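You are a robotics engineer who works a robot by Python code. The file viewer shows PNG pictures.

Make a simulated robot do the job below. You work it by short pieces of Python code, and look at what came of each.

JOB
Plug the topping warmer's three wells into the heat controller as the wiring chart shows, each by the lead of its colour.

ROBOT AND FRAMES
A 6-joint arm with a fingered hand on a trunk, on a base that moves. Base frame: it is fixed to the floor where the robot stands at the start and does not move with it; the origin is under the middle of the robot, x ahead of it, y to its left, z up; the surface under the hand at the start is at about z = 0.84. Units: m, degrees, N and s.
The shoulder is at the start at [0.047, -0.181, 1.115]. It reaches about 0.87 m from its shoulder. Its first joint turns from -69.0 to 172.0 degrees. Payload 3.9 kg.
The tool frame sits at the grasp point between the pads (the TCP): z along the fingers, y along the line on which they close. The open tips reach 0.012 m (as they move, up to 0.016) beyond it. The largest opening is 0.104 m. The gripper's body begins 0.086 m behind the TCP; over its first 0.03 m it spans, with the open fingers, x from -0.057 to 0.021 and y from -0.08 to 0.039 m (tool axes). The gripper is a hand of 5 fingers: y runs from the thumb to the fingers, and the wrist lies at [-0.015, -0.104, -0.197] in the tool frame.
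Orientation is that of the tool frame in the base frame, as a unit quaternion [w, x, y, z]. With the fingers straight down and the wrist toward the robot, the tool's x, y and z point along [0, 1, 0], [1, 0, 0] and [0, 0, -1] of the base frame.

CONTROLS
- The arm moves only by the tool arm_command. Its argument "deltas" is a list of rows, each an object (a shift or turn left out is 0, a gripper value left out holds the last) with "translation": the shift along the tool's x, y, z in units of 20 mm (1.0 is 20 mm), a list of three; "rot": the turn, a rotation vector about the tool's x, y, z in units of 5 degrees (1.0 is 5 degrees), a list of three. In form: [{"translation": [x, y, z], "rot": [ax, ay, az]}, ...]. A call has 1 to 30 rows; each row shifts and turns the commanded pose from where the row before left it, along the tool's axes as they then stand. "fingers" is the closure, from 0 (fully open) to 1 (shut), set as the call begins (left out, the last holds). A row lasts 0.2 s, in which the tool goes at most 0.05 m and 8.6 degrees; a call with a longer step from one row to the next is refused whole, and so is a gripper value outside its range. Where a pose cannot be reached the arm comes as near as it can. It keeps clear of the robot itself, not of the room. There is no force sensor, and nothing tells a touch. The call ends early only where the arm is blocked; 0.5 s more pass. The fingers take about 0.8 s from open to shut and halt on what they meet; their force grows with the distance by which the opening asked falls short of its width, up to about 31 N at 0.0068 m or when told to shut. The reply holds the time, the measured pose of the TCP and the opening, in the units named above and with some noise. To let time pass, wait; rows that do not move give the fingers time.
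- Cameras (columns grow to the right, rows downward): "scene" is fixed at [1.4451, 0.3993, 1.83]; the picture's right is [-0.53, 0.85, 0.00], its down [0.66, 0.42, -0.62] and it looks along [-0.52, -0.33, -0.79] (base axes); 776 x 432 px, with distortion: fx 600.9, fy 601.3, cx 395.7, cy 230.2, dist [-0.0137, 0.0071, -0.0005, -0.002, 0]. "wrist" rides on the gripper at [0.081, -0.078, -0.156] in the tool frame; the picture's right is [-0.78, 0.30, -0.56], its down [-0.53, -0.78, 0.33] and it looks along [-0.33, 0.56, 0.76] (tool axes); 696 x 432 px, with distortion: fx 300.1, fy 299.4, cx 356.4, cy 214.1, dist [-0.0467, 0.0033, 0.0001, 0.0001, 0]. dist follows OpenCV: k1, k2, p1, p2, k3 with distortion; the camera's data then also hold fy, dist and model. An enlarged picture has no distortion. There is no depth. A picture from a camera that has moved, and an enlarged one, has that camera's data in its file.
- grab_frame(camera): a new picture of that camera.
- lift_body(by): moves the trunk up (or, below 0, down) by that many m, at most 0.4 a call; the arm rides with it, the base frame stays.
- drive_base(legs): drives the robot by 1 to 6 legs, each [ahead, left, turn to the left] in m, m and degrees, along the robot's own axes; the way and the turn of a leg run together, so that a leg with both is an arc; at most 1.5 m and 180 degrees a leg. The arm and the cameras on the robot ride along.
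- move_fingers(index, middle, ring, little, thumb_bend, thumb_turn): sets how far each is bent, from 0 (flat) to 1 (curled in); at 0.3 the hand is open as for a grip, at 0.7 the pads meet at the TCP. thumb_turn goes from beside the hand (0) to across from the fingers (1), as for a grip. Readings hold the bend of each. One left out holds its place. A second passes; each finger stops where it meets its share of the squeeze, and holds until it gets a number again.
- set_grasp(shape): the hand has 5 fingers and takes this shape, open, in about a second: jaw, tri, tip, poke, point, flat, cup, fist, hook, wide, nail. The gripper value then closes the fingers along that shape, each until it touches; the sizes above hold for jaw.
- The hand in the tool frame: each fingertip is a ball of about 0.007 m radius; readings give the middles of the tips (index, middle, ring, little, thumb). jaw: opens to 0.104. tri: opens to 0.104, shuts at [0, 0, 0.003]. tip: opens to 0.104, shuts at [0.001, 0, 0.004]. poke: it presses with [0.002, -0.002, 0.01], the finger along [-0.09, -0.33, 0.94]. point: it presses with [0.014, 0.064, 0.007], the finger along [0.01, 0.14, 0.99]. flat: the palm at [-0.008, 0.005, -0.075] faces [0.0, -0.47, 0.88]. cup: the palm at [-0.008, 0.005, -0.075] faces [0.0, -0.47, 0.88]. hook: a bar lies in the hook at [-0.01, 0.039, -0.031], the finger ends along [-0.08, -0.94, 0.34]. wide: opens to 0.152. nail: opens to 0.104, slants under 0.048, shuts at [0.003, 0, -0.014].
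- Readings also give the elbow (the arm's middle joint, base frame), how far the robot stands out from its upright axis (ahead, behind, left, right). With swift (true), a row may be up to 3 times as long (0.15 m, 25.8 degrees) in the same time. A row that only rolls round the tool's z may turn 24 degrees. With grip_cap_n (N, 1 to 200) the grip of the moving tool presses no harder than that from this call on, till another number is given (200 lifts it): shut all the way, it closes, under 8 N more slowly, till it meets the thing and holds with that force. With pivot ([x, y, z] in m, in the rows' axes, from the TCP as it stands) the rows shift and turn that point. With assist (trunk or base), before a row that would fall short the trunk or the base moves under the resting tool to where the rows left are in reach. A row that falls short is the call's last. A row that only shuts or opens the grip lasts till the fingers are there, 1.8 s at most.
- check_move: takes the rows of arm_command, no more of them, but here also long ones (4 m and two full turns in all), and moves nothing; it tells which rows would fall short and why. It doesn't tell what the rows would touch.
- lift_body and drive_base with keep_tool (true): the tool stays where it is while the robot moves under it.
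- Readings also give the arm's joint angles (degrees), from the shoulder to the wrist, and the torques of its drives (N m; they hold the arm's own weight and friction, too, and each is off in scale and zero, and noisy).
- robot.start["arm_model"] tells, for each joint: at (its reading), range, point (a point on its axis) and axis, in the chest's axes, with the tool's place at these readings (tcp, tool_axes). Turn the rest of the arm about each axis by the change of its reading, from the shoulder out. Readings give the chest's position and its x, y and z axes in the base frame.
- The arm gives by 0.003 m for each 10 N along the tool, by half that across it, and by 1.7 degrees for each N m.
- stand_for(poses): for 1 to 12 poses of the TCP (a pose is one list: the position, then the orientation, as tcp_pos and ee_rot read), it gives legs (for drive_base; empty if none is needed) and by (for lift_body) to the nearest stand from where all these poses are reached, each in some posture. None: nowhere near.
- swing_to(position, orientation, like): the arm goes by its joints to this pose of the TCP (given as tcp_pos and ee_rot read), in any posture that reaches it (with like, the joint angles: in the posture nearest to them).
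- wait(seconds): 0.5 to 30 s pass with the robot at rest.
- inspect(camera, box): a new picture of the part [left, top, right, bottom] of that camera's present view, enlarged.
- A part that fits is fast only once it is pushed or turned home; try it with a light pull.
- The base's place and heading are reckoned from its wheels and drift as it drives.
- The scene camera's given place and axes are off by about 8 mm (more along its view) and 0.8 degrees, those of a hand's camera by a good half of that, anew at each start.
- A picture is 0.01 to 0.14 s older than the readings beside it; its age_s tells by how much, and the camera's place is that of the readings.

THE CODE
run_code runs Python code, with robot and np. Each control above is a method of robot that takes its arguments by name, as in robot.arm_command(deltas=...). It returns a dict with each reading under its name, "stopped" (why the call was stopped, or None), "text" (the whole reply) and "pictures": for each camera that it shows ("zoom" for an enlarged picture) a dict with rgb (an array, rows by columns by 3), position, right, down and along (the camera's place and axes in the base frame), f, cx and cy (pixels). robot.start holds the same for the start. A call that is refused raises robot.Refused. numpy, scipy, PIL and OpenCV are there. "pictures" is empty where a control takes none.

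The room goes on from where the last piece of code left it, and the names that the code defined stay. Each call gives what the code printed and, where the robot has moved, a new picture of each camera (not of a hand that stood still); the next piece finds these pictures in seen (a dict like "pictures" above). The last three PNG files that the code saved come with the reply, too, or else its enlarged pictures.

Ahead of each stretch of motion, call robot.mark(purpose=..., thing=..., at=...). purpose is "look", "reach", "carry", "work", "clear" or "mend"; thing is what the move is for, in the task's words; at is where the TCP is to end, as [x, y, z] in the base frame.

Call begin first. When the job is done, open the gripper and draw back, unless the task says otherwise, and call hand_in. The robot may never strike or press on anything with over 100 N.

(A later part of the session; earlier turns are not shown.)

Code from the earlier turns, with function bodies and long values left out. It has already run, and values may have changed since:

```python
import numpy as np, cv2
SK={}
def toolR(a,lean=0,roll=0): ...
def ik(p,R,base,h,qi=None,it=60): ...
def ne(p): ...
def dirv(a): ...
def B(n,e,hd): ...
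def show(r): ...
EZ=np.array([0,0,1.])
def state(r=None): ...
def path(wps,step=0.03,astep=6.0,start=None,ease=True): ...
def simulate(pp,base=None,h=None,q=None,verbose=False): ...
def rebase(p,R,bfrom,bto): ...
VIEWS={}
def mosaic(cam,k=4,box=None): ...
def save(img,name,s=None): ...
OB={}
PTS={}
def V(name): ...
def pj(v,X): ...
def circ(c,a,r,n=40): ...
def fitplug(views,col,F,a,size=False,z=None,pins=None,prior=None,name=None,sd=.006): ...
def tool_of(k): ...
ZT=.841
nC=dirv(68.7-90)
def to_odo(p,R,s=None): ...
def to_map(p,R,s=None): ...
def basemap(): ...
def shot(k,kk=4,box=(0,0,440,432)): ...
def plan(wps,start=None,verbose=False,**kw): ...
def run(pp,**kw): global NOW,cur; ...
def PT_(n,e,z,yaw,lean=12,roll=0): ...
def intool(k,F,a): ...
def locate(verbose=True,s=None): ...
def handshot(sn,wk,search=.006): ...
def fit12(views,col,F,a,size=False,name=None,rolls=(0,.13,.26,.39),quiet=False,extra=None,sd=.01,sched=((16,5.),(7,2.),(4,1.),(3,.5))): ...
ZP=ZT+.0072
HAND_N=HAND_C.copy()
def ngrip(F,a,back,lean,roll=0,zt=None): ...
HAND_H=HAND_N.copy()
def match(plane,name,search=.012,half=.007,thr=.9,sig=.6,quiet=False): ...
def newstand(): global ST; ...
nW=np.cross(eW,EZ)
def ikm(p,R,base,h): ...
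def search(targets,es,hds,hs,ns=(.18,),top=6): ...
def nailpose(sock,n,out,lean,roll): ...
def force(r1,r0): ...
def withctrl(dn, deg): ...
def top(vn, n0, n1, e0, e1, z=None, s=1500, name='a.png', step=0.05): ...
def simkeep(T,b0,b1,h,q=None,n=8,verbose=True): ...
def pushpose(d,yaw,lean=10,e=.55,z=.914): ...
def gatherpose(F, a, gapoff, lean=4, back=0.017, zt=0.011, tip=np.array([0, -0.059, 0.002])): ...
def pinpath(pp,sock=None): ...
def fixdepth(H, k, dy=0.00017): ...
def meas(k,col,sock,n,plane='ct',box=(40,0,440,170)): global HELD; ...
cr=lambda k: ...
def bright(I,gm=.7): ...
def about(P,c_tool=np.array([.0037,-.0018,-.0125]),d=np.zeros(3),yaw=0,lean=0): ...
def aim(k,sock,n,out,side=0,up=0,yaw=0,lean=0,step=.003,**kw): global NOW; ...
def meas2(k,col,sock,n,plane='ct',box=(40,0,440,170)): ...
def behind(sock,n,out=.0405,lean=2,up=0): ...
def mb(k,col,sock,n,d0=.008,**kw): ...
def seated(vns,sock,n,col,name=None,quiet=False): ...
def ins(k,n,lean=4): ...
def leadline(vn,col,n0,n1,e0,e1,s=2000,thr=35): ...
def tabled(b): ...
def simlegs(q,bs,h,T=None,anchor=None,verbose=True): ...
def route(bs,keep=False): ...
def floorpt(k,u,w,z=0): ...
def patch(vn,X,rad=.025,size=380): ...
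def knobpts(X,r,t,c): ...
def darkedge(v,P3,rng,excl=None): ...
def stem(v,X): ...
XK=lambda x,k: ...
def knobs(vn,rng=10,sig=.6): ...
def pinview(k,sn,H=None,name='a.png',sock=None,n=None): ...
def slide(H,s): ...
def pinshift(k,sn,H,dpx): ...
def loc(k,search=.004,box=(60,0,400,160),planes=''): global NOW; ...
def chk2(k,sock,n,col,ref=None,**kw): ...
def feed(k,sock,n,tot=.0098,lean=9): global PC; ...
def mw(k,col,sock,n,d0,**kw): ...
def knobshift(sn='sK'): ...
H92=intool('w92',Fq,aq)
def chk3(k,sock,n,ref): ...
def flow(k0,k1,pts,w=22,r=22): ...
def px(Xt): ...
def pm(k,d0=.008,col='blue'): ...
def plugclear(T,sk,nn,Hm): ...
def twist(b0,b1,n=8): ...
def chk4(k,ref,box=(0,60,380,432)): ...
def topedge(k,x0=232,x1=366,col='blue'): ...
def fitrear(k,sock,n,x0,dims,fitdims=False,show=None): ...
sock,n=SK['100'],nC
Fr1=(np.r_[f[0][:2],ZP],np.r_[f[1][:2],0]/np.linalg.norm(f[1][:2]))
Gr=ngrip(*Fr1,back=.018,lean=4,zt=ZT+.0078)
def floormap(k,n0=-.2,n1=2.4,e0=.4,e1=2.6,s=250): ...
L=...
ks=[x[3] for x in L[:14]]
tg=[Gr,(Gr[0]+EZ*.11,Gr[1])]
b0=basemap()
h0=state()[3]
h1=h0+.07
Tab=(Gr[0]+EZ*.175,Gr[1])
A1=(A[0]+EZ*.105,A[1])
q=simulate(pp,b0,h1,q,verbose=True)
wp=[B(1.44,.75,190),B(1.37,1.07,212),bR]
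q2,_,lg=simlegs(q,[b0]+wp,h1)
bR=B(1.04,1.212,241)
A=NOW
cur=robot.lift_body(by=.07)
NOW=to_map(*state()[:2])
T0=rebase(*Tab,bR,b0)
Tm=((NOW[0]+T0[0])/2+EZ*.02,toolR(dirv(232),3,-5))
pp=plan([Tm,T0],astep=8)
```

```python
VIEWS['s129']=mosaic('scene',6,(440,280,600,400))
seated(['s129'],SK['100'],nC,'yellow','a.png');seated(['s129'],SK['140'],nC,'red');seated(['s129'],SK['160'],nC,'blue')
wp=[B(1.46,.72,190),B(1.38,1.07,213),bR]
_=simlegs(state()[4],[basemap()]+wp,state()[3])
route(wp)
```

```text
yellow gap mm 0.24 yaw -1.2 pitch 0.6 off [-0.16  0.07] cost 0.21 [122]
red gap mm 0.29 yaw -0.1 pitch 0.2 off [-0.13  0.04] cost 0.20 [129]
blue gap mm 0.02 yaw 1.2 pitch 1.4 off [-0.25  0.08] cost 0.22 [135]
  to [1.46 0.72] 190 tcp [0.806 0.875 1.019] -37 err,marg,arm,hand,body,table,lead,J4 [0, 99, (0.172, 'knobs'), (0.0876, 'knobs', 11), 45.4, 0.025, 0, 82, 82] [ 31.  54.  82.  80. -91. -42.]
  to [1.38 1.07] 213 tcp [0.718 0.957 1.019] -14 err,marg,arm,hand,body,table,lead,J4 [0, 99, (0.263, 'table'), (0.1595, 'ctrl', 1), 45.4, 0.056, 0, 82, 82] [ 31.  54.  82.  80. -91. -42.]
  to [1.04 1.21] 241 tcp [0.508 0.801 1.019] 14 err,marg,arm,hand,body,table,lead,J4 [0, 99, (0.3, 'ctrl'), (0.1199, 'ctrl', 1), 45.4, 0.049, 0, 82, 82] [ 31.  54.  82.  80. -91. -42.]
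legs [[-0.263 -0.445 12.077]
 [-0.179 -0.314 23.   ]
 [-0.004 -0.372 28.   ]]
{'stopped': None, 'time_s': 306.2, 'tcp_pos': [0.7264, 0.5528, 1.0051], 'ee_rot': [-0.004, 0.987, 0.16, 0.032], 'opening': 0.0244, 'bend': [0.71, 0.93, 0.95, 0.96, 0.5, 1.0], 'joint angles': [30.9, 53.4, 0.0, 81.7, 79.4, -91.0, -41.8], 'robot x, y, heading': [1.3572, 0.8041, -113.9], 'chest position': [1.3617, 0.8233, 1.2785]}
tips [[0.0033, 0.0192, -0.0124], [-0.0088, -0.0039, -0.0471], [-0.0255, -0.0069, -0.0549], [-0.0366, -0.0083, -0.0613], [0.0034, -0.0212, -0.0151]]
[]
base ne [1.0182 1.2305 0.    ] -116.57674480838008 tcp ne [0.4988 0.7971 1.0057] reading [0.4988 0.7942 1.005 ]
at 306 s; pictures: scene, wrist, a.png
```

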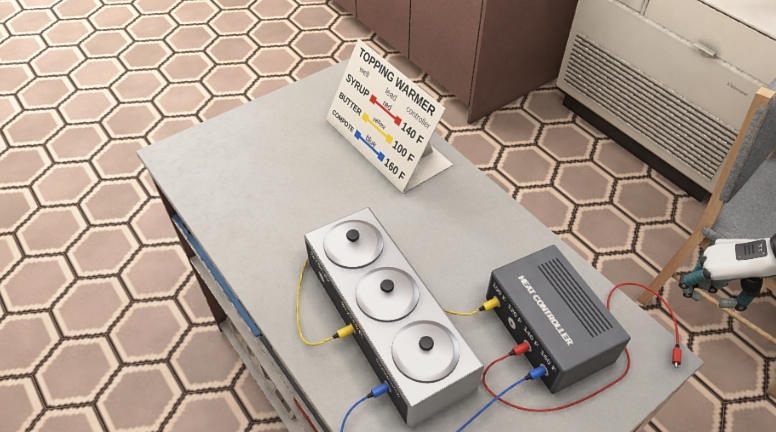

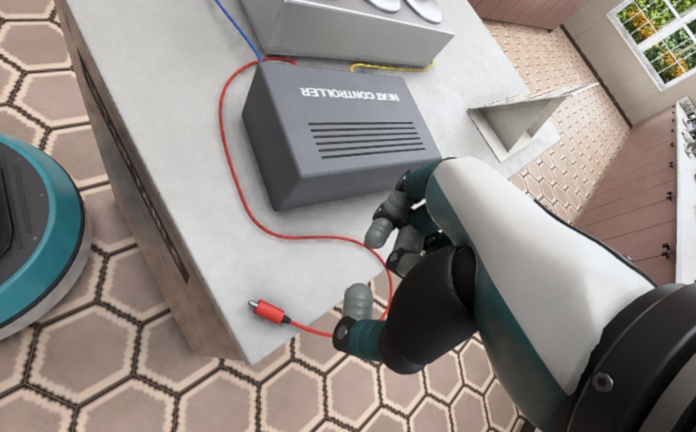

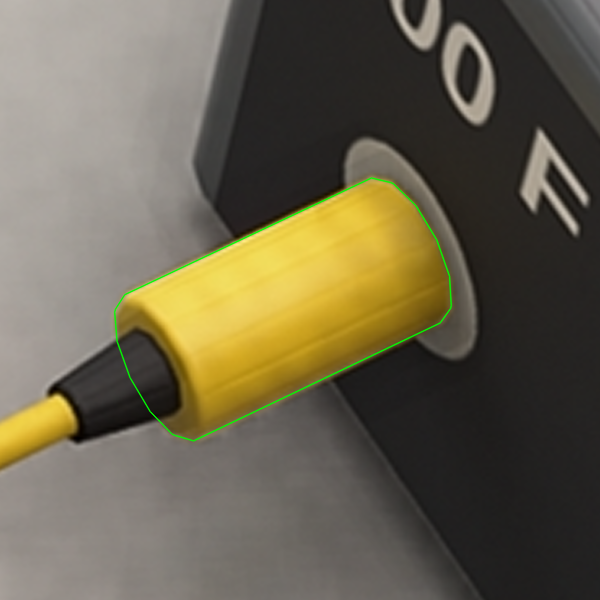

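```python
shot('w130',4,(230,40,470,230));match('ct','w130',search=.02,half=.008,thr=.8);locate(False)
handshot('s130','w130',search=.012);locate(False);match('ct','w130',search=.003,half=.007,thr=.85);locate()
NOW=tool_of('w130');print(ne(NOW[0]),ne(np.r_[basemap()[:2],0]),basemap()[2])
shot('w130b',6,(220,275,335,345))
f=fitplug([V('w130b')],'red',*Fr1,z=ZP)
f=fit12([V('w130b'),V('s128p')],'red',*f,name='b.png')
```

```text
ct w130 34 of 40 shift mm [10.1 -4.5]
ct w130 40 of 40 shift mm [ 0.1 -0.1]
{'w130': (40, 0.14), 's130': [0.0, 0.0, 0.1, 0.2]} stand [9.89, -9.08, 0.14, 0.0, 0.02, -3.97] noise [0.17, -0.13, -0.18, -0.03, 0.09, -0.01]
[0.5063 0.7898 1.0058] [1.0344 1.2136 0.    ] -117.86737010552962
red front [0.7737 0.5733 0.8451] ne [0.5169 0.8125 0.8451] yaw 13.9 pitch 0.1 r 0.0073 L 0.0278
red front ne [0.5171 0.8125 0.8446] yaw 14.0 pitch 0.8 roll 18 r 0.00740 L 0.02790 cost 0.148 [251, 137] [ 0.1  0.2 -0.6  0.1]
at 306 s; pictures: b.png
```

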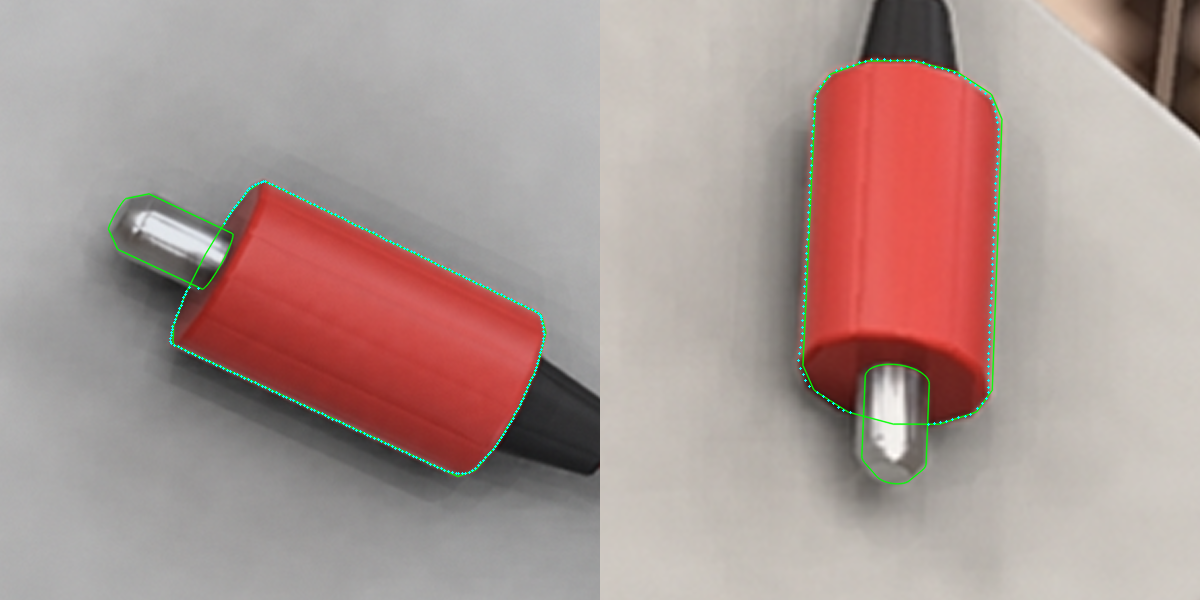

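```python
Fr1=(np.r_[f[0][:2],ZP],np.r_[f[1][:2],0]/np.linalg.norm(f[1][:2]))
Gr=ngrip(*Fr1,back=.018,lean=4,zt=ZT+.0078)
pp=plan([(Gr[0]+EZ*.06,Gr[1],.034),(Gr[0]+EZ*.02,Gr[1],.02),(Gr[0]+EZ*.0045,Gr[1],.009)])
run(pp)
shot('w131b',6,(290,205,420,340));shot('w131',4,(230,0,560,200))
match('ct','w131',search=.004,half=.007,thr=.85);handshot('s131','w131',search=.005);locate()
shot('w131b',6,(290,205,420,340));VIEWS['s131b']=mosaic('scene',6,(615,320,744,392))
f=fit12([V('w131b')],'red',*Fr1,name='b.png')
g_=intool('w131',*f);P=tool_of('w131');T=np.array(cur['fingertips']);print('tips height',[(P[0]+P[1]@t)[2]-ZT for t in T[[0,4]]]);intool('w131',*Fr1)
save(V('s131b'),'a.png')
r_free=cur
```

```text
rows 8 err,marg,arm,hand,dq [0, 23, (0.154, 'table', 8), (0.012, 'table', 1, 8), 4] end q [ 27.  42.  59.  71. -79. -63.]
check: every row is in reach
{'stopped': None, 'time_s': 308.5, 'tcp_pos': [0.7279, 0.5646, 0.8362], 'ee_rot': [-0.006, 0.987, 0.156, 0.035], 'opening': 0.0245, 'bend': [0.71, 0.93, 0.95, 0.96, 0.5, 1.0], 'joint angles': [24.8, 43.1, 0.0, 64.1, 72.5, -78.4, -60.4], 'robot x, y, heading': [1.3572, 0.8041, -114.0], 'chest position': [1.3617, 0.8235, 1.2791]}
tips [[0.0033, 0.0192, -0.0124], [-0.0088, -0.0039, -0.0471], [-0.0255, -0.0069, -0.0549], [-0.0366, -0.0083, -0.0613], [0.0034, -0.0212, -0.0151]]
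torques [9.46, 14.43, -0.32, 6.02, -0.18, 0.21, -0.05]
miss mm [ 0.2898 -0.9976  1.1688] [ 0.0721 -0.04    0.0319]
ct w131 3 of 3 shift mm [ 0.7 -0.1]
{'w130': (40, 0.14), 'w131': (3, 0.33), 's130': [0.1, 0.0, 0.1, 0.2], 's131': [0.1, 0.1, 0.2, 0.0]} stand [9.74, -8.81, 0.22, 0.02, 0.03, -3.9] noise [0.49, 0.21, -0.28, -0.04, -0.04, -0.08]
red front ne [0.5174 0.8127 0.8449] yaw 13.4 pitch -1.0 roll 7 r 0.00740 L 0.02790 cost 0.164 [368] [ 0. -0.]
   w131 in tool: pin tip [27.0797 -1.0536 -7.5231] centre [ 3.7708 -1.3194 -9.5689] lean 5.0 yaw 0.7 tips mid [  3.35  -1.   -13.75]
tips height [np.float64(0.010387628777324132), np.float64(0.013184766477438048)]
   w131 in tool: pin tip [26.6864 -1.1524 -7.5034] centre [ 3.3445 -1.1868 -9.1523] lean 4.0 yaw 0.1 tips mid [  3.35  -1.   -13.75]
at 308 s; pictures: scene, wrist, b.png, a.png
```

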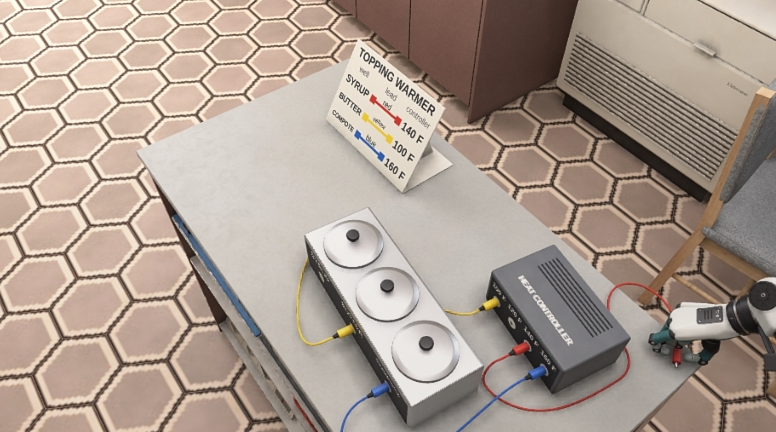

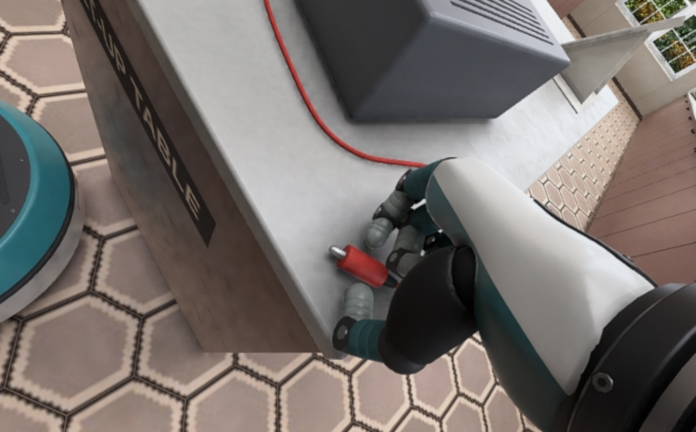

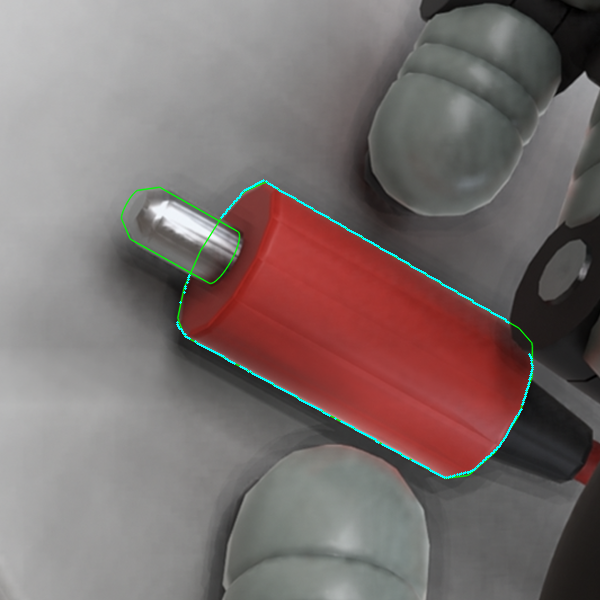

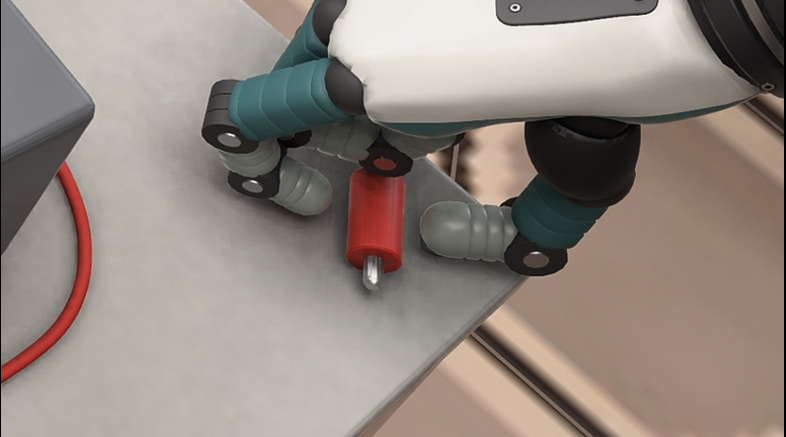

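```python
Pd=(NOW[0]-EZ*.0046-Fr1[1]*.0026,NOW[1])
run([NOW,(NOW[0]-EZ*.0015-Fr1[1]*.0026,NOW[1]),Pd]);print(force(cur,r_free))
Pe=(Pd[0]-EZ*.0003,Pd[1])
run([NOW,Pe,Pe],fingers=1.0,grip_cap_n=5)
print(cur['opening'])
if .009<cur['opening']<.0145:
    robot.mark(purpose='carry',thing='red lead, free plug, to SYRUP',at=to_odo(Pe[0]+EZ*.028,Pe[1])[0].tolist())
    run([NOW]+[(Pe[0]+EZ*z,Pe[1]) for z in (.004,.012,.020,.028)])
shot('w132b',6,(290,205,420,340));shot('w132',4,(230,0,560,200));shot('w132b',6,(290,205,420,340));save(bright(np.hstack([cr('w92b'),cr('w132b')])),'a.png')
match('ct','w132',search=.004,half=.007,thr=.85);handshot('s132','w132',search=.005);locate()
VIEWS['s132b']=mosaic('scene',6,(615,315,744,387))
p,R=tool_of('w132');Fq,aq=fit12([V('w132b')],'red',p+R@H92[0],R@H92[1]);H132s=intool('w132',Fq,aq)
Fq,aq=fit12([V('w132b'),V('s132b')],'red',Fq,aq,name='b.png');H132=intool('w132',Fq,aq)
```

```text
{'stopped': None, 'time_s': 309.3, 'tcp_pos': [0.7258, 0.564, 0.8332], 'ee_rot': [-0.005, 0.987, 0.156, 0.035], 'opening': 0.0256, 'bend': [0.71, 0.93, 0.95, 0.96, 0.5, 1.0], 'joint angles': [26.5, 42.4, 0.0, 61.4, 71.8, -78.6, -62.1], 'robot x, y, heading': [1.3572, 0.8041, -113.9], 'chest position': [1.3627, 0.8247, 1.2795]}
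tips [[0.0034, 0.0189, -0.0142], [-0.0088, -0.0039, -0.0471], [-0.0255, -0.0069, -0.0549], [-0.0366, -0.0083, -0.0613], [0.0034, -0.0212, -0.0151]]
torques [8.36, 13.27, -0.32, 5.12, -0.45, 0.19, -0.04]
miss mm [ 0.1819 -0.7189  2.9482] [-0.0278 -0.0385  0.0967]
[-0.2 -0.1 -3. ]
{'stopped': None, 'time_s': 310.3, 'tcp_pos': [0.7238, 0.5621, 0.8335], 'ee_rot': [-0.005, 0.987, 0.156, 0.035], 'opening': 0.0141, 'bend': [0.74, 0.93, 0.95, 0.96, 0.5, 1.0], 'joint angles': [26.5, 42.4, 0.0, 61.4, 71.7, -78.6, -62.1], 'robot x, y, heading': [1.3572, 0.8041, -113.9], 'chest position': [1.3624, 0.8243, 1.2794]}
tips [[0.0027, 0.011, -0.0132], [-0.0088, -0.0039, -0.0471], [-0.0255, -0.0069, -0.0549], [-0.0366, -0.0083, -0.0613], [0.0035, -0.0177, -0.0146]]
torques [7.91, 13.61, -0.37, 5.02, -0.5, -0.01, -0.13]
miss mm [-1.9425 -2.4786  3.5486] [-0.0278 -0.0385  0.0967]
0.0141
{'stopped': None, 'time_s': 311.7, 'tcp_pos': [0.725, 0.5645, 0.8576], 'ee_rot': [-0.005, 0.987, 0.155, 0.035], 'opening': 0.0099, 'bend': [0.74, 0.99, 1.0, 1.0, 0.5, 1.0], 'joint angles': [24.9, 44.9, 0.0, 66.9, 73.6, -80.0, -57.9], 'robot x, y, heading': [1.3572, 0.8041, -114.0], 'chest position': [1.3626, 0.8233, 1.2791]}
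tips [[0.0027, 0.011, -0.0132], [-0.0097, -0.0033, -0.0573], [-0.0247, -0.0065, -0.0631], [-0.036, -0.0061, -0.069], [0.0032, -0.0137, -0.0144]]
torques [9.51, 14.44, -0.08, 6.11, -0.22, 0.13, -0.02]
miss mm [-0.5709 -0.1733 -0.3513] [-0.0238 -0.0382 -0.0164]
ct w132 5 of 5 shift mm [-0.3  0.8]
{'w131': (3, 0.33), 'w132': (5, 0.38), 's130': [0.0, 0.0, 0.1, 0.2], 's131': [0.1, 0.1, 0.2, 0.1], 's132': [0.1, 0.1, 0.2, 0.2]} stand [9.41, -8.46, 0.24, 0.02, 0.02, -3.94] noise [-0.17, 0.57, -0.56, -0.02, -0.01, 0.09]
red front ne [0.5162 0.8144 0.8707] yaw 16.7 pitch 3.7 roll 7 r 0.00740 L 0.02790 cost 0.241 [337] [ 0. -0.]
   w132 in tool: pin tip [ 31.0307  -2.4044 -11.8578] centre [  7.6556  -1.3355 -12.0087] lean 0.4 yaw -2.6 tips mid [  2.95  -1.35 -13.8 ]
red front ne [0.5164 0.8142 0.8701] yaw 15.7 pitch 2.0 roll 7 r 0.00740 L 0.02790 cost 0.250 [339, 115] [ 0.4  0.1 -0.5  1. ]
   w132 in tool: pin tip [ 31.0117  -1.9418 -10.9782] centre [  7.6368  -1.2504 -11.8124] lean 2.0 yaw -1.7 tips mid [  2.95  -1.35 -13.8 ]
at 312 s; pictures: scene, wrist, a.png, b.png
```

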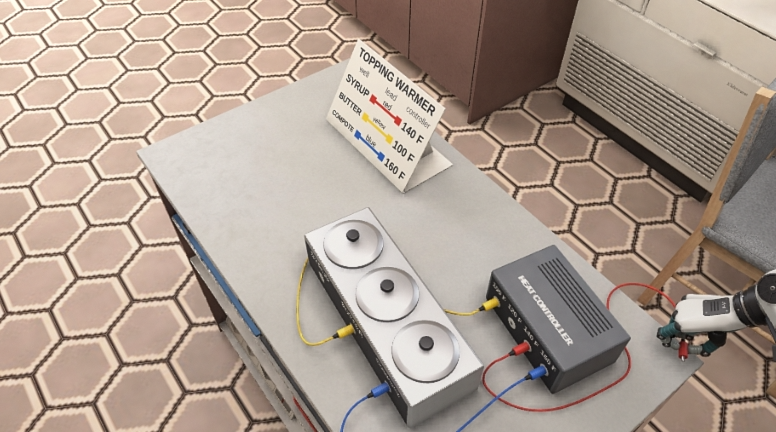

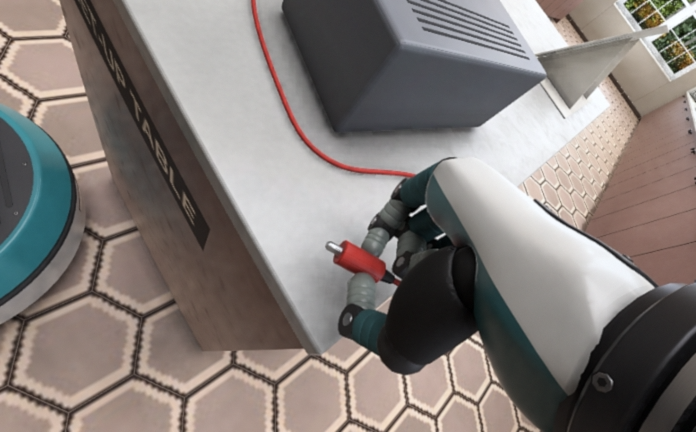

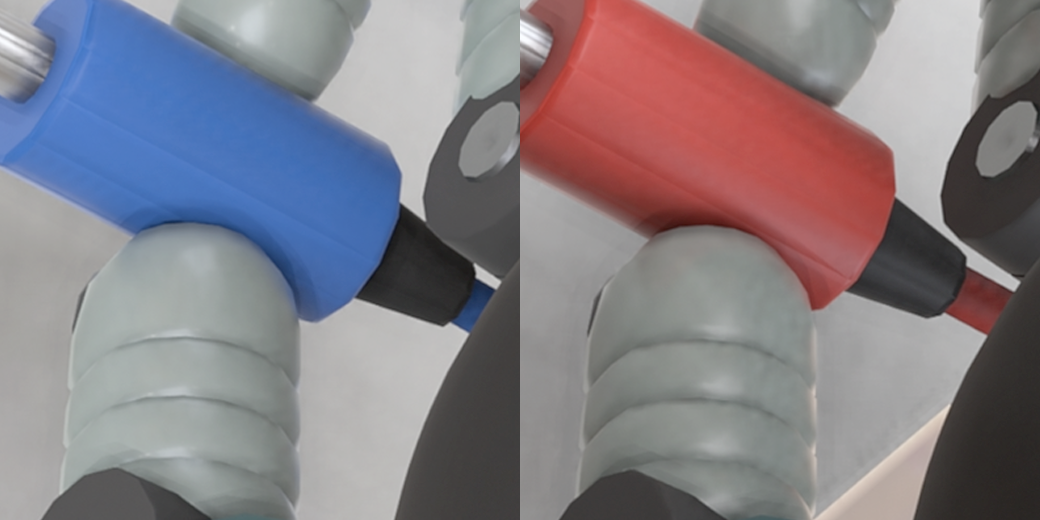

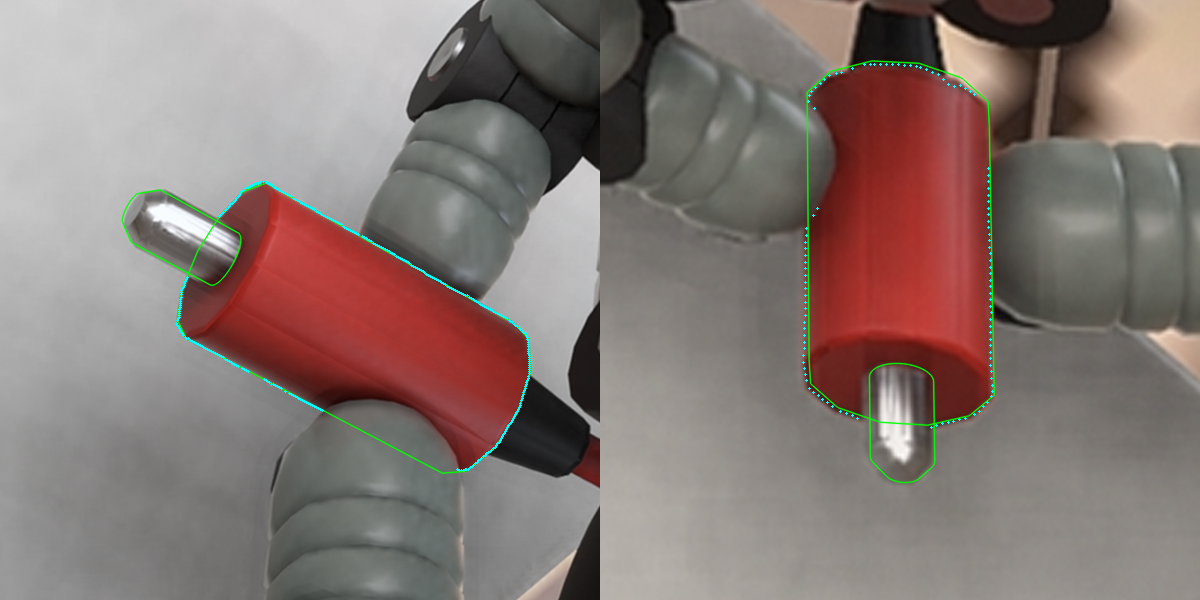

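```python
HAND=HAND_H;HELD=H132s
pinview('w132','s132c',H=H132s,name='a.png')
search(ins('syrup',nW),es=(-.32,-.28,-.24),hds=(143,147,151),hs=(.16,),ns=(1.425,),top=9)
NOW=tool_of('w132');b0=basemap();h1=state()[3]
TC=PT_(.515,.795,.948,-14,4)
pp1=path([(NOW[0]+EZ*.025,NOW[1],.013),(TC[0],TC[1],.018)],start=NOW,astep=4.5);q=simulate(pp1,b0,h1,state()[4])
bS=B(1.425,-.27,147)
wp=[B(1.33,1.13,227),B(1.47,.80,200),B(1.45,.42,169),B(1.445,.17,150),bS]
q2,TE,lg=simlegs(q,[b0]+wp,h1,anchor=SK['140']);print(np.round(lg,3))
for a_,b_ in zip([b0]+wp[:-1],wp):
    print([tuple(np.round(ne(rebase(*TC,b0,x_)[0])[:2],2).tolist()) for x_ in twist(a_,b_)[1][1::2]])
```

```text
(np.float64(27.0), 1.425, -0.32, 147, 0.16, [([42, 19, 43, -21, -73, 78], (0.102, 'warmer')), ([48, 18, 33, -23, -66, 82], (0.092, 'warmer')), ([44, 21, 58, -18, -88, 70], (0.192, 'warmer'))])
(np.float64(24.7), 1.425, -0.28, 143, 0.16, [([41, 11, 48, -27, -76, 78], (0.102, 'warmer')), ([46, 10, 39, -28, -70, 82], (0.092, 'warmer')), ([44, 13, 61, -25, -90, 70], (0.192, 'warmer'))])
(np.float64(24.1), 1.425, -0.32, 151, 0.16, [([37, 24, 50, -16, -76, 79], (0.102, 'warmer')), ([42, 23, 41, -19, -70, 81], (0.092, 'warmer')), ([40, 27, 63, -14, -91, 72], (0.192, 'warmer'))])
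(np.float64(21.7), 1.425, -0.28, 147, 0.16, [([37, 16, 54, -22, -79, 79], (0.102, 'warmer')), ([41, 15, 46, -24, -73, 82], (0.092, 'warmer')), ([40, 18, 66, -21, -93, 71], (0.192, 'warmer'))])
(np.float64(20.5), 1.425, -0.24, 143, 0.16, [([37, 8, 56, -29, -81, 79], (0.102, 'warmer')), ([41, 7, 49, -30, -76, 82], (0.092, 'warmer')), ([41, 9, 68, -28, -95, 70], (0.192, 'warmer'))])
(np.float64(18.9), 1.425, -0.28, 151, 0.16, [([32, 21, 59, -18, -82, 81], (0.102, 'warmer')), ([37, 20, 52, -20, -77, 83], (0.092, 'warmer')), ([36, 24, 71, -16, -96, 74], (0.192, 'warmer'))])
(np.float64(18.8), 1.425, -0.32, 143, 0.16, [([47, 14, 35, -25, -69, 78], (0.102, 'warmer')), ([55, 13, 21, -29, -60, 84], (0.092, 'warmer')), ([49, 16, 52, -23, -85, 70], (0.192, 'warmer'))])
(np.float64(17.5), 1.425, -0.24, 147, 0.16, [([33, 12, 61, -25, -84, 80], (0.102, 'warmer')), ([37, 12, 55, -26, -79, 83], (0.092, 'warmer')), ([38, 14, 73, -24, -97, 72], (0.192, 'warmer'))])
(np.float64(14.6), 1.425, -0.24, 151, 0.16, [([29, 17, 66, -21, -86, 82], (0.102, 'warmer')), ([33, 16, 60, -22, -82, 84], (0.092, 'warmer')), ([34, 20, 77, -19, -100, 74], (0.192, 'warmer'))])
rows 9 err,marg,arm,hand,dq [0, 33, (0.176, 'table', 0), (0.03, 'table', 11, 0), 7] end q [ 12.  54.  94.  65. -68. -10.]
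  to [1.33 1.13] -133 tcp [0.721 0.86  0.948] -29 err,marg,arm,hand,body,table,lead,J4 [0, 99, (0.231, 'ctrl'), (0.0563, 'ctrl', 1), 35.9, 0.058, 0.271, 94, 94] [ 12.  54.  94.  65. -68. -10.]
  to [1.47 0.8 ] 200 tcp [0.804 0.836 0.948] -56 err,marg,arm,hand,body,table,lead,J4 [0, 99, (0.262, 'table'), (0.0971, 'ctrl', 0), 35.9, 0.058, 0.232, 94, 94] [ 12.  54.  94.  65. -68. -10.]
  to [1.45 0.42] 169 tcp [0.898 0.794 0.948] -87 err,marg,arm,hand,body,table,lead,J4 [0, 99, (0.236, 'table'), (0.0971, 'ctrl', 0), 35.9, 0.066, 0.243, 94, 94] [ 12.  54.  94.  65. -68. -10.]
  to [1.44 0.17] 150 tcp [1.045 0.703 0.948] -106 err,marg,arm,hand,body,table,lead,J4 [0, 99, (0.238, 'table'), (0.0877, 'warmer', 1), 35.9, 0.061, 0.334, 94, 94] [ 12.  54.  94.  65. -68. -10.]
  to [ 1.42 -0.27] 147 tcp [1.053 0.283 0.948] -109 err,marg,arm,hand,body,table,lead,J4 [0, 99, (0.229, 'warmer'), (0.0575, 'warmer', 1), 35.9, 0.041, 0.49, 94, 94] [ 12.  54.  94.  65. -68. -10.]
[[  0.008   0.309 -15.065]
 [  0.189   0.308 -27.   ]
 [  0.184   0.338 -31.   ]
 [  0.007   0.251 -19.   ]
 [ -0.061   0.436  -3.   ]]
[(0.54, 0.81), (0.6, 0.83), (0.66, 0.85), (0.72, 0.86)]
[(0.73, 0.86), (0.76, 0.85), (0.78, 0.85), (0.8, 0.84)]
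[(0.82, 0.83), (0.85, 0.82), (0.87, 0.81), (0.9, 0.79)]
[(0.92, 0.78), (0.96, 0.76), (1.01, 0.73), (1.04, 0.7)]
[(1.05, 0.64), (1.05, 0.52), (1.05, 0.4), (1.05, 0.28)]
at 312 s; pictures: a.png
```

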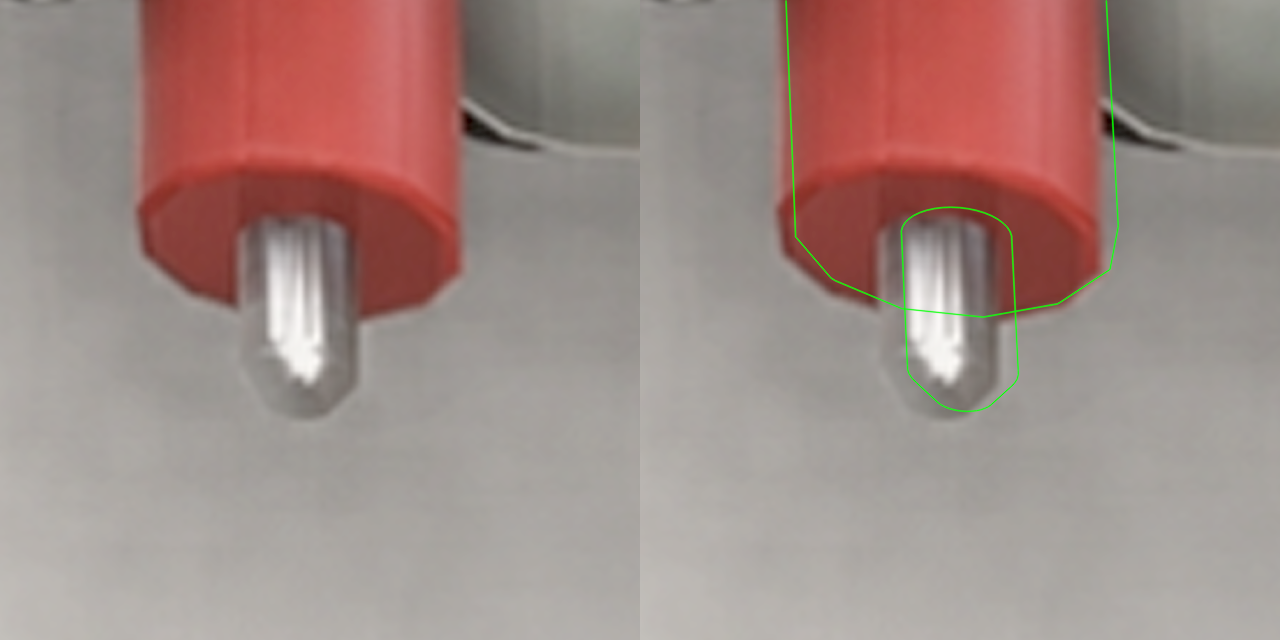

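```python
Hc=pinshift('w132','s132c',H132s,(-22,8))
TC=PT_(.513,.785,.948,-14,4)
pp1=plan([(NOW[0]+EZ*.025,NOW[1],.013),(TC[0],TC[1],.018)],astep=4.5)
wp=[B(1.34,1.14,227),B(1.48,.80,200),B(1.46,.42,169),B(1.445,.15,149)]
for a_,b_ in zip([b0]+wp[:-1],wp):
    print([tuple(np.round(ne(rebase(*TC,b0,x_)[0])[:2],2).tolist()) for x_ in twist(a_,b_)[1][1::2]])
robot.mark(purpose='carry',thing='red lead, free plug, to SYRUP',at=to_odo(*nailpose(SK['syrup'],nW,.035,4,0))[0].tolist())
run(pp1,fingers=1.0,grip_cap_n=7)
shot('w133b',6,(290,205,420,340))
if cur['opening']>.008: route(wp)
shot('w134b',6,(290,205,420,340));save(bright(np.hstack([cr('w132b'),cr('w133b'),cr('w134b')])),'a.png')
```

```text
px per mm [-15.6328   0.6263] slide mm 1.425514453243799 left over px [0.2847 7.1072]
rows 9 err,marg,arm,hand,dq [0, 33, (0.176, 'table', 0), (0.03, 'table', 11, 0), 7] end q [ 15.  51.  91.  63. -71. -12.]
check: every row is in reach
[(0.54, 0.8), (0.6, 0.82), (0.66, 0.84), (0.73, 0.86)]
[(0.74, 0.86), (0.76, 0.85), (0.78, 0.84), (0.81, 0.83)]
[(0.82, 0.83), (0.85, 0.82), (0.87, 0.81), (0.9, 0.79)]
[(0.92, 0.78), (0.96, 0.76), (1.01, 0.73), (1.04, 0.69)]
{'stopped': None, 'time_s': 313.8, 'tcp_pos': [0.7316, 0.5449, 0.9501], 'ee_rot': [0.005, 0.995, -0.089, 0.036], 'opening': 0.0098, 'bend': [0.74, 1.0, 1.0, 1.0, 0.5, 1.0], 'joint angles': [13.7, 54.1, 0.0, 94.1, 65.0, -69.0, -9.5], 'robot x, y, heading': [1.3572, 0.8041, -114.0], 'chest position': [1.3629, 0.8233, 1.2791]}
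tips [[0.0027, 0.011, -0.0132], [-0.0093, -0.0018, -0.0587], [-0.0252, -0.0052, -0.0651], [-0.0366, -0.0053, -0.0702], [0.0032, -0.0137, -0.0144]]
torques [7.74, 16.9, -0.54, 5.33, -0.64, 0.57, -0.03]
miss mm [-2.0119 -1.6137  2.4946] [-0.2137 -0.0895 -0.1649]
legs [[ -0.005   0.316 -15.065]
 [  0.197   0.314 -27.   ]
 [  0.184   0.338 -31.   ]
 [  0.015   0.271 -20.   ]]
{'stopped': None, 'time_s': 321.3, 'tcp_pos': [1.2054, 0.2672, 0.9519], 'ee_rot': [-0.03, -0.625, 0.78, -0.021], 'opening': 0.0098, 'bend': [0.74, 1.0, 1.0, 1.0, 0.5, 1.0], 'joint angles': [13.8, 54.2, 0.0, 93.4, 65.5, -68.8, -10.2], 'robot x, y, heading': [1.4349, -0.366, 153.4], 'chest position': [1.4556, -0.3797, 1.2796]}
tips [[0.0027, 0.011, -0.0132], [-0.0093, -0.0018, -0.0587], [-0.0252, -0.0052, -0.0651], [-0.0366, -0.0053, -0.0702], [0.0032, -0.0137, -0.0144]]
[]
base ne [1.4509 0.1186 0.    ] 149.4648680256477 tcp ne [1.0456 0.6578 0.948 ] reading [1.0461 0.6563 0.952 ]
at 322 s; pictures: scene, wrist, a.png
```

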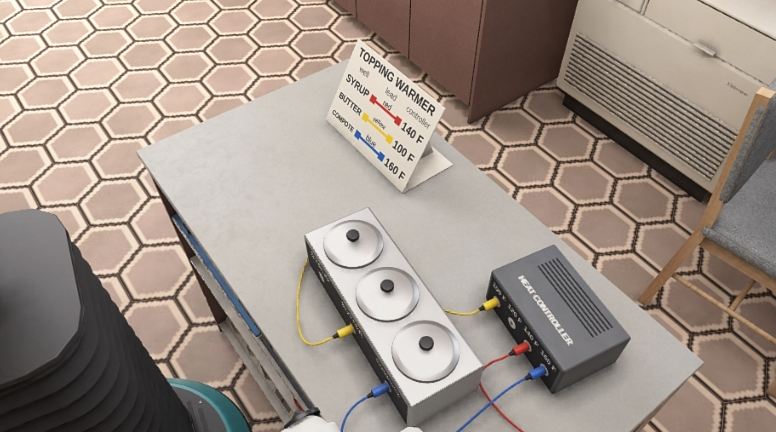

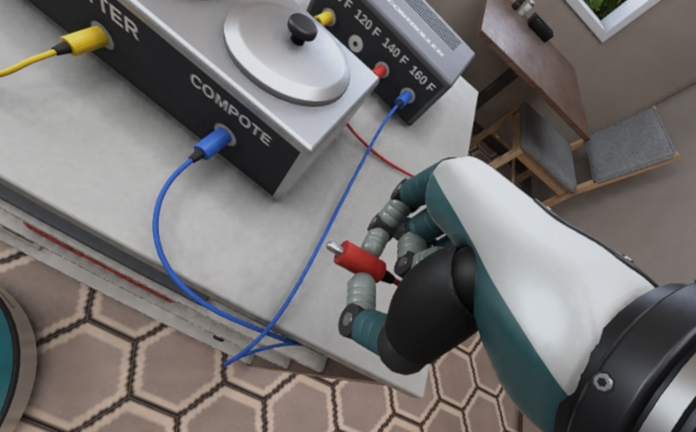

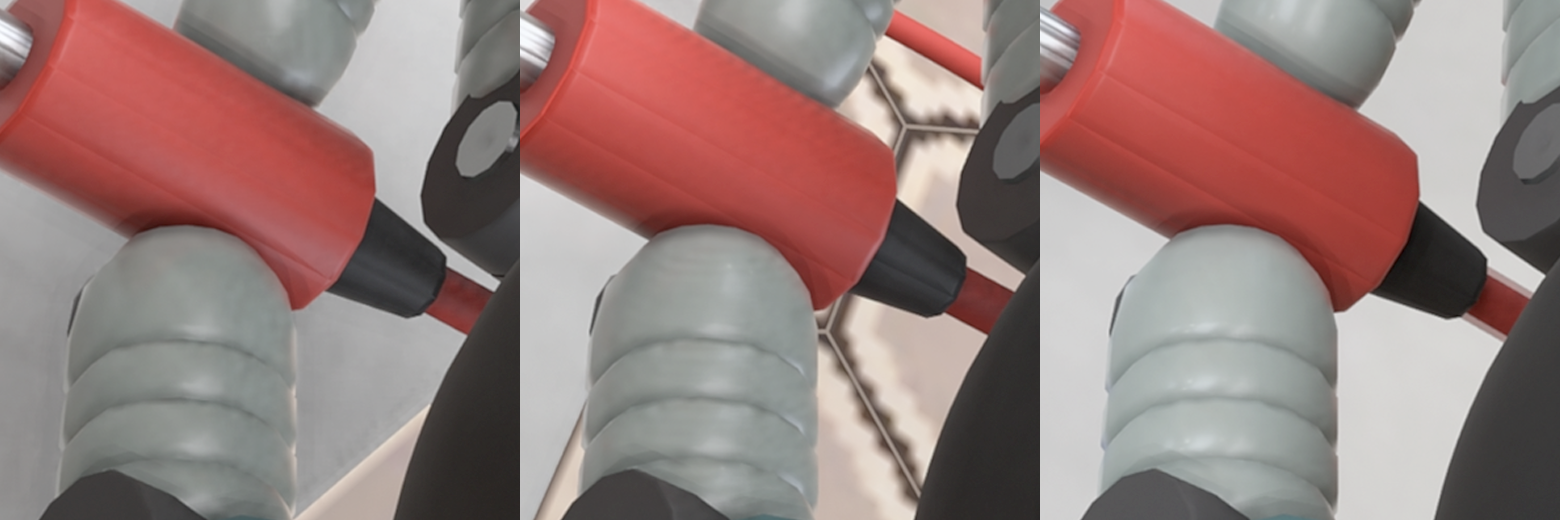

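```python
shot('w134',4,(150,0,480,200))
knobs('w134',rng=25);locate(False);match('cf','w134',search=.02,half=.008,thr=.8);locate(False);knobs('w134',rng=5);match('cf','w134',search=.004,half=.007,thr=.85);locate()
P=tool_of('w134');print(ne(P[0]),ne(np.r_[basemap()[:2],0]),basemap()[2])
v=V('w134');I=v['rgb'].copy()
for k in SK:
    nn=nW if k in('syrup','butter','compote') else nC
    if (SK[k]-v['position'])@v['along']>0.02:cv2.polylines(I,[np.round(pj(v,circ(SK[k],nn,.0115))*16).astype(np.int32)],True,(0,255,0),1,cv2.LINE_AA,4)
save(bright(I),'a.png')
```

```text
knobs w134 {}
cf w134 none
knobs w134 {}
cf w134 none
{} stand [9.41, -8.46, 0.0, 0.0, 0.0, -3.94] noise [0.0, 0.0, 0.0, 0.0, 0.0, 0.0]
[1.0471 0.6593 0.9489] [1.4513 0.1184 0.    ] 149.4648656486231
at 323 s; pictures: a.png
```

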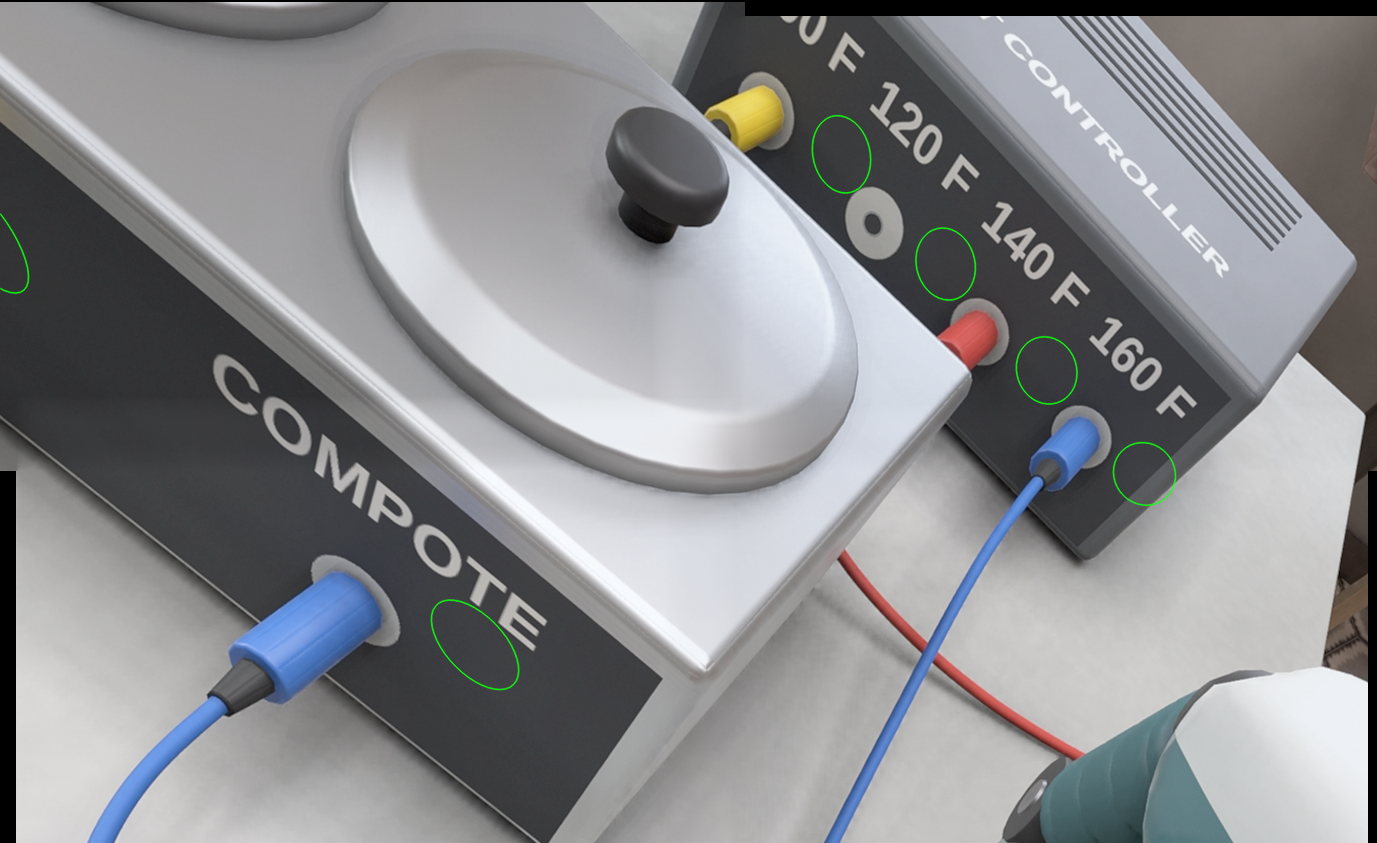

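```python
for k,uv in (('compote',(356,601)),('100',(766,111)),('120',(874,223)),('140',(980,332)),('160',(1082,437))):
    PTS['tmp'+k]=SK[k].copy();OB[('w134','tmp'+k)]=(np.array(uv,float),2.)
locate();locate()
knobs('w134',rng=5);match('cf','w134',search=.004,half=.007,thr=.8);locate()
for k in [k for k in OB if k[1].startswith('tmp')]:OB.pop(k)
for k in [k for k in PTS if k.startswith('tmp')]:PTS.pop(k)
P=tool_of('w134');NOW=P;b0=basemap();print(ne(P[0]),ne(np.r_[b0[:2],0]),b0[2])
bS=B(1.425,-.255,147)
q2,TE,lg=simlegs(state()[4],[b0,bS],state()[3],anchor=SK['140']);print([tuple(np.round(ne(rebase(*P,b0,x_)[0])[:2],3).tolist()) for x_ in twist(b0,bS)[1][1::2]])
```

```text
{'w134': (5, 0.59)} stand [12.35, 18.26, 0.16, -0.0, 0.0, -4.47] noise [0.27, -0.07, -0.2, 0.05, 0.06, 0.05]
{'w134': (5, 0.59)} stand [12.35, 18.26, 0.16, -0.0, 0.0, -4.47] noise [0.27, -0.07, -0.2, 0.05, 0.06, 0.05]
knobs w134 {'compote': (55, [-0.18, 0.09], 0.2)}
cf w134 10 of 10 shift mm [-0.4  0.1]
{'w134': (16, 0.23)} stand [12.99, 18.48, 0.28, -0.01, 0.0, -4.5] noise [0.39, -0.16, -0.38, 0.08, 0.04, 0.09]
[1.0411 0.6828 0.9498] [1.4403 0.1377 0.    ] 148.90009781173612
  to [ 1.42 -0.26] 147 tcp [1.045 0.302 0.962] -109 err,marg,arm,hand,body,table,lead,J4 [0, 99, (0.238, 'warmer'), (0.0636, 'warmer', 1), 36.9, 0.041, 0.473, 93, 93] [ 14.  54.  93.  66. -69. -10.]
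[(1.042, 0.629), (1.044, 0.52), (1.045, 0.412), (1.044, 0.303)]
at 323 s; pictures: none, as the robot has not moved
```

```python
bS=B(1.425,-.24,147.5)
route([bS])
shot('w135b',6,(290,205,420,340));save(bright(np.hstack([cr('w134b'),cr('w135b')])),'a.png')
```

```text
legs [[-0.056  0.374 -1.4  ]]
{'stopped': None, 'time_s': 325.3, 'tcp_pos': [1.0981, -0.0879, 0.9495], 'ee_rot': [-0.031, -0.617, 0.786, -0.021], 'opening': 0.0098, 'bend': [0.74, 1.0, 1.0, 1.0, 0.5, 1.0], 'joint angles': [13.8, 54.1, 0.0, 93.8, 65.2, -69.0, -9.9], 'robot x, y, heading': [1.3154, -0.7307, 152.4], 'chest position': [1.3357, -0.7345, 1.2797]}
tips [[0.0027, 0.011, -0.0132], [-0.0093, -0.0018, -0.0587], [-0.0252, -0.0052, -0.0651], [-0.0366, -0.0053, -0.0702], [0.0032, -0.0137, -0.0144]]
[]
base ne [ 1.4293 -0.2459  0.    ] 147.90009782867207 tcp ne [1.0397 0.3061 0.9498] reading [1.0383 0.3089 0.9499]
at 325 s; pictures: scene, wrist, a.png
```

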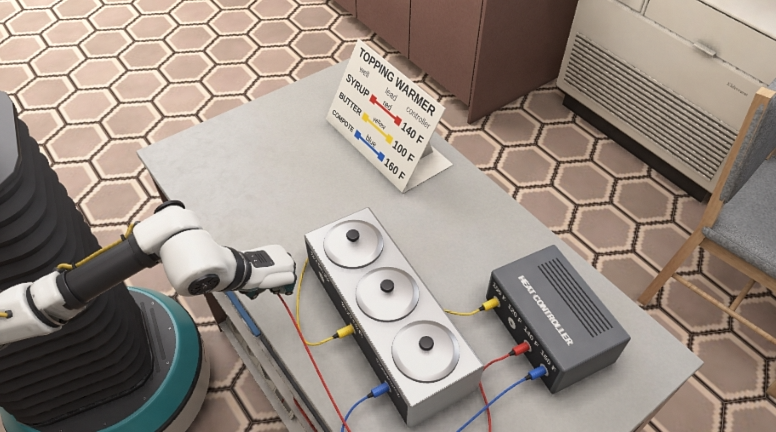

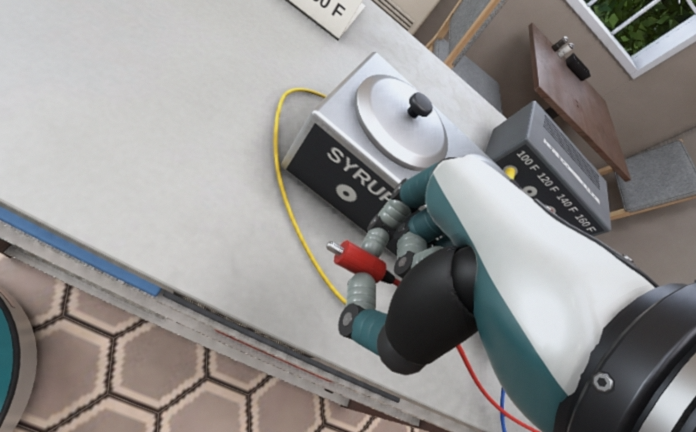

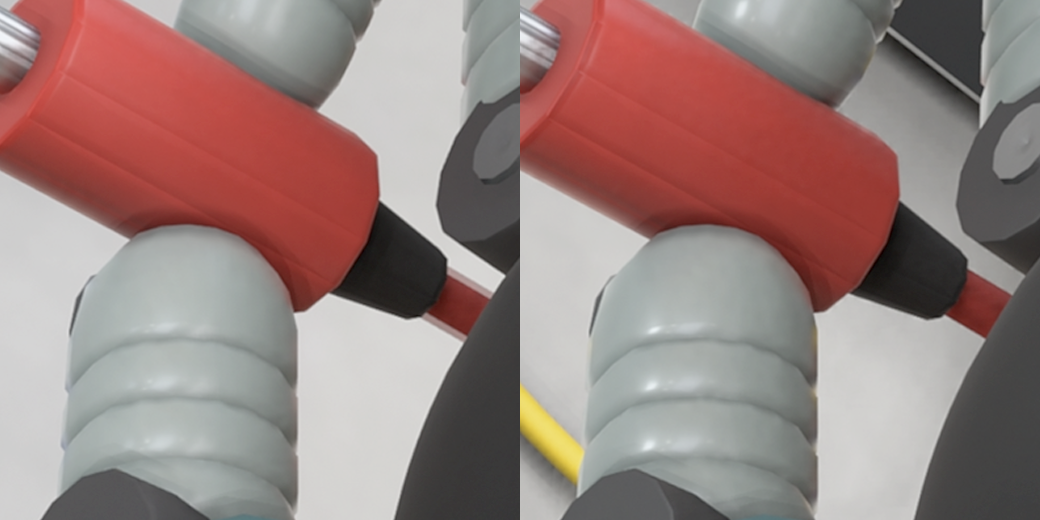

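```python
sock,n=SK['syrup'],nW
shot('w135',4,(270,40,620,250))
handshot('s135','w135',search=.012);locate(False);knobs('w135',rng=10);locate(False);knobs('w135',rng=3);match('cf','w135',search=.006,half=.007,thr=.8);locate()
P=tool_of('w135');NOW=P;print(ne(P[0]),ne(np.r_[basemap()[:2],0]),basemap()[2])
shot('w135b',6,(290,205,420,340));p,R=P;Fq,aq=fit12([V('w135b')],'red',p+R@H132s[0],R@H132s[1],name='b.png');H135=intool('w135',Fq,aq)
shot('w135c',6,(310,160,426,232));v=V('w135c');I=v['rgb'].copy()
for r_ in(.003,.0115):cv2.polylines(I,[np.round(pj(v,circ(sock,n,r_))*16).astype(np.int32)],True,(0,255,0),1,cv2.LINE_AA,4)
c=pj(v,sock)[0].astype(int);save(bright(I[c[1]-100:c[1]+100,c[0]-100:c[0]+100]),'a.png',3)
pinview('w135','s135c',H=slide(H135,.0014),name='c.png')
```

```text
knobs w135 {'syrup': (37, [-0.04, 0.16], 0.21)}
knobs w135 {'syrup': (37, [-0.0, 0.0], 0.24)}
cf w135 10 of 10 shift mm [-1.2 -0.1]
{'w135': (11, 0.19), 's135': [0.2, 0.1, 0.2, 0.1]} stand [17.94, 27.4, -0.13, 0.02, 0.02, -4.75] noise [-0.09, 0.13, 0.2, 0.08, 0.07, 0.04]
[1.0391 0.3184 0.9479] [ 1.4264 -0.2385  0.    ] 147.6506186233457
red front ne [1.0425 0.2978 0.9626] yaw -105.7 pitch 5.3 roll 7 r 0.00740 L 0.02790 cost 0.228 [343] [ 0. -0.]
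   w135 in tool: pin tip [ 31.1194  -2.9184 -13.2667] centre [  7.7539  -1.718  -12.8533] lean -1.0 yaw -2.9 tips mid [  2.95  -1.35 -13.8 ]
at 325 s; pictures: b.png, a.png, c.png
```

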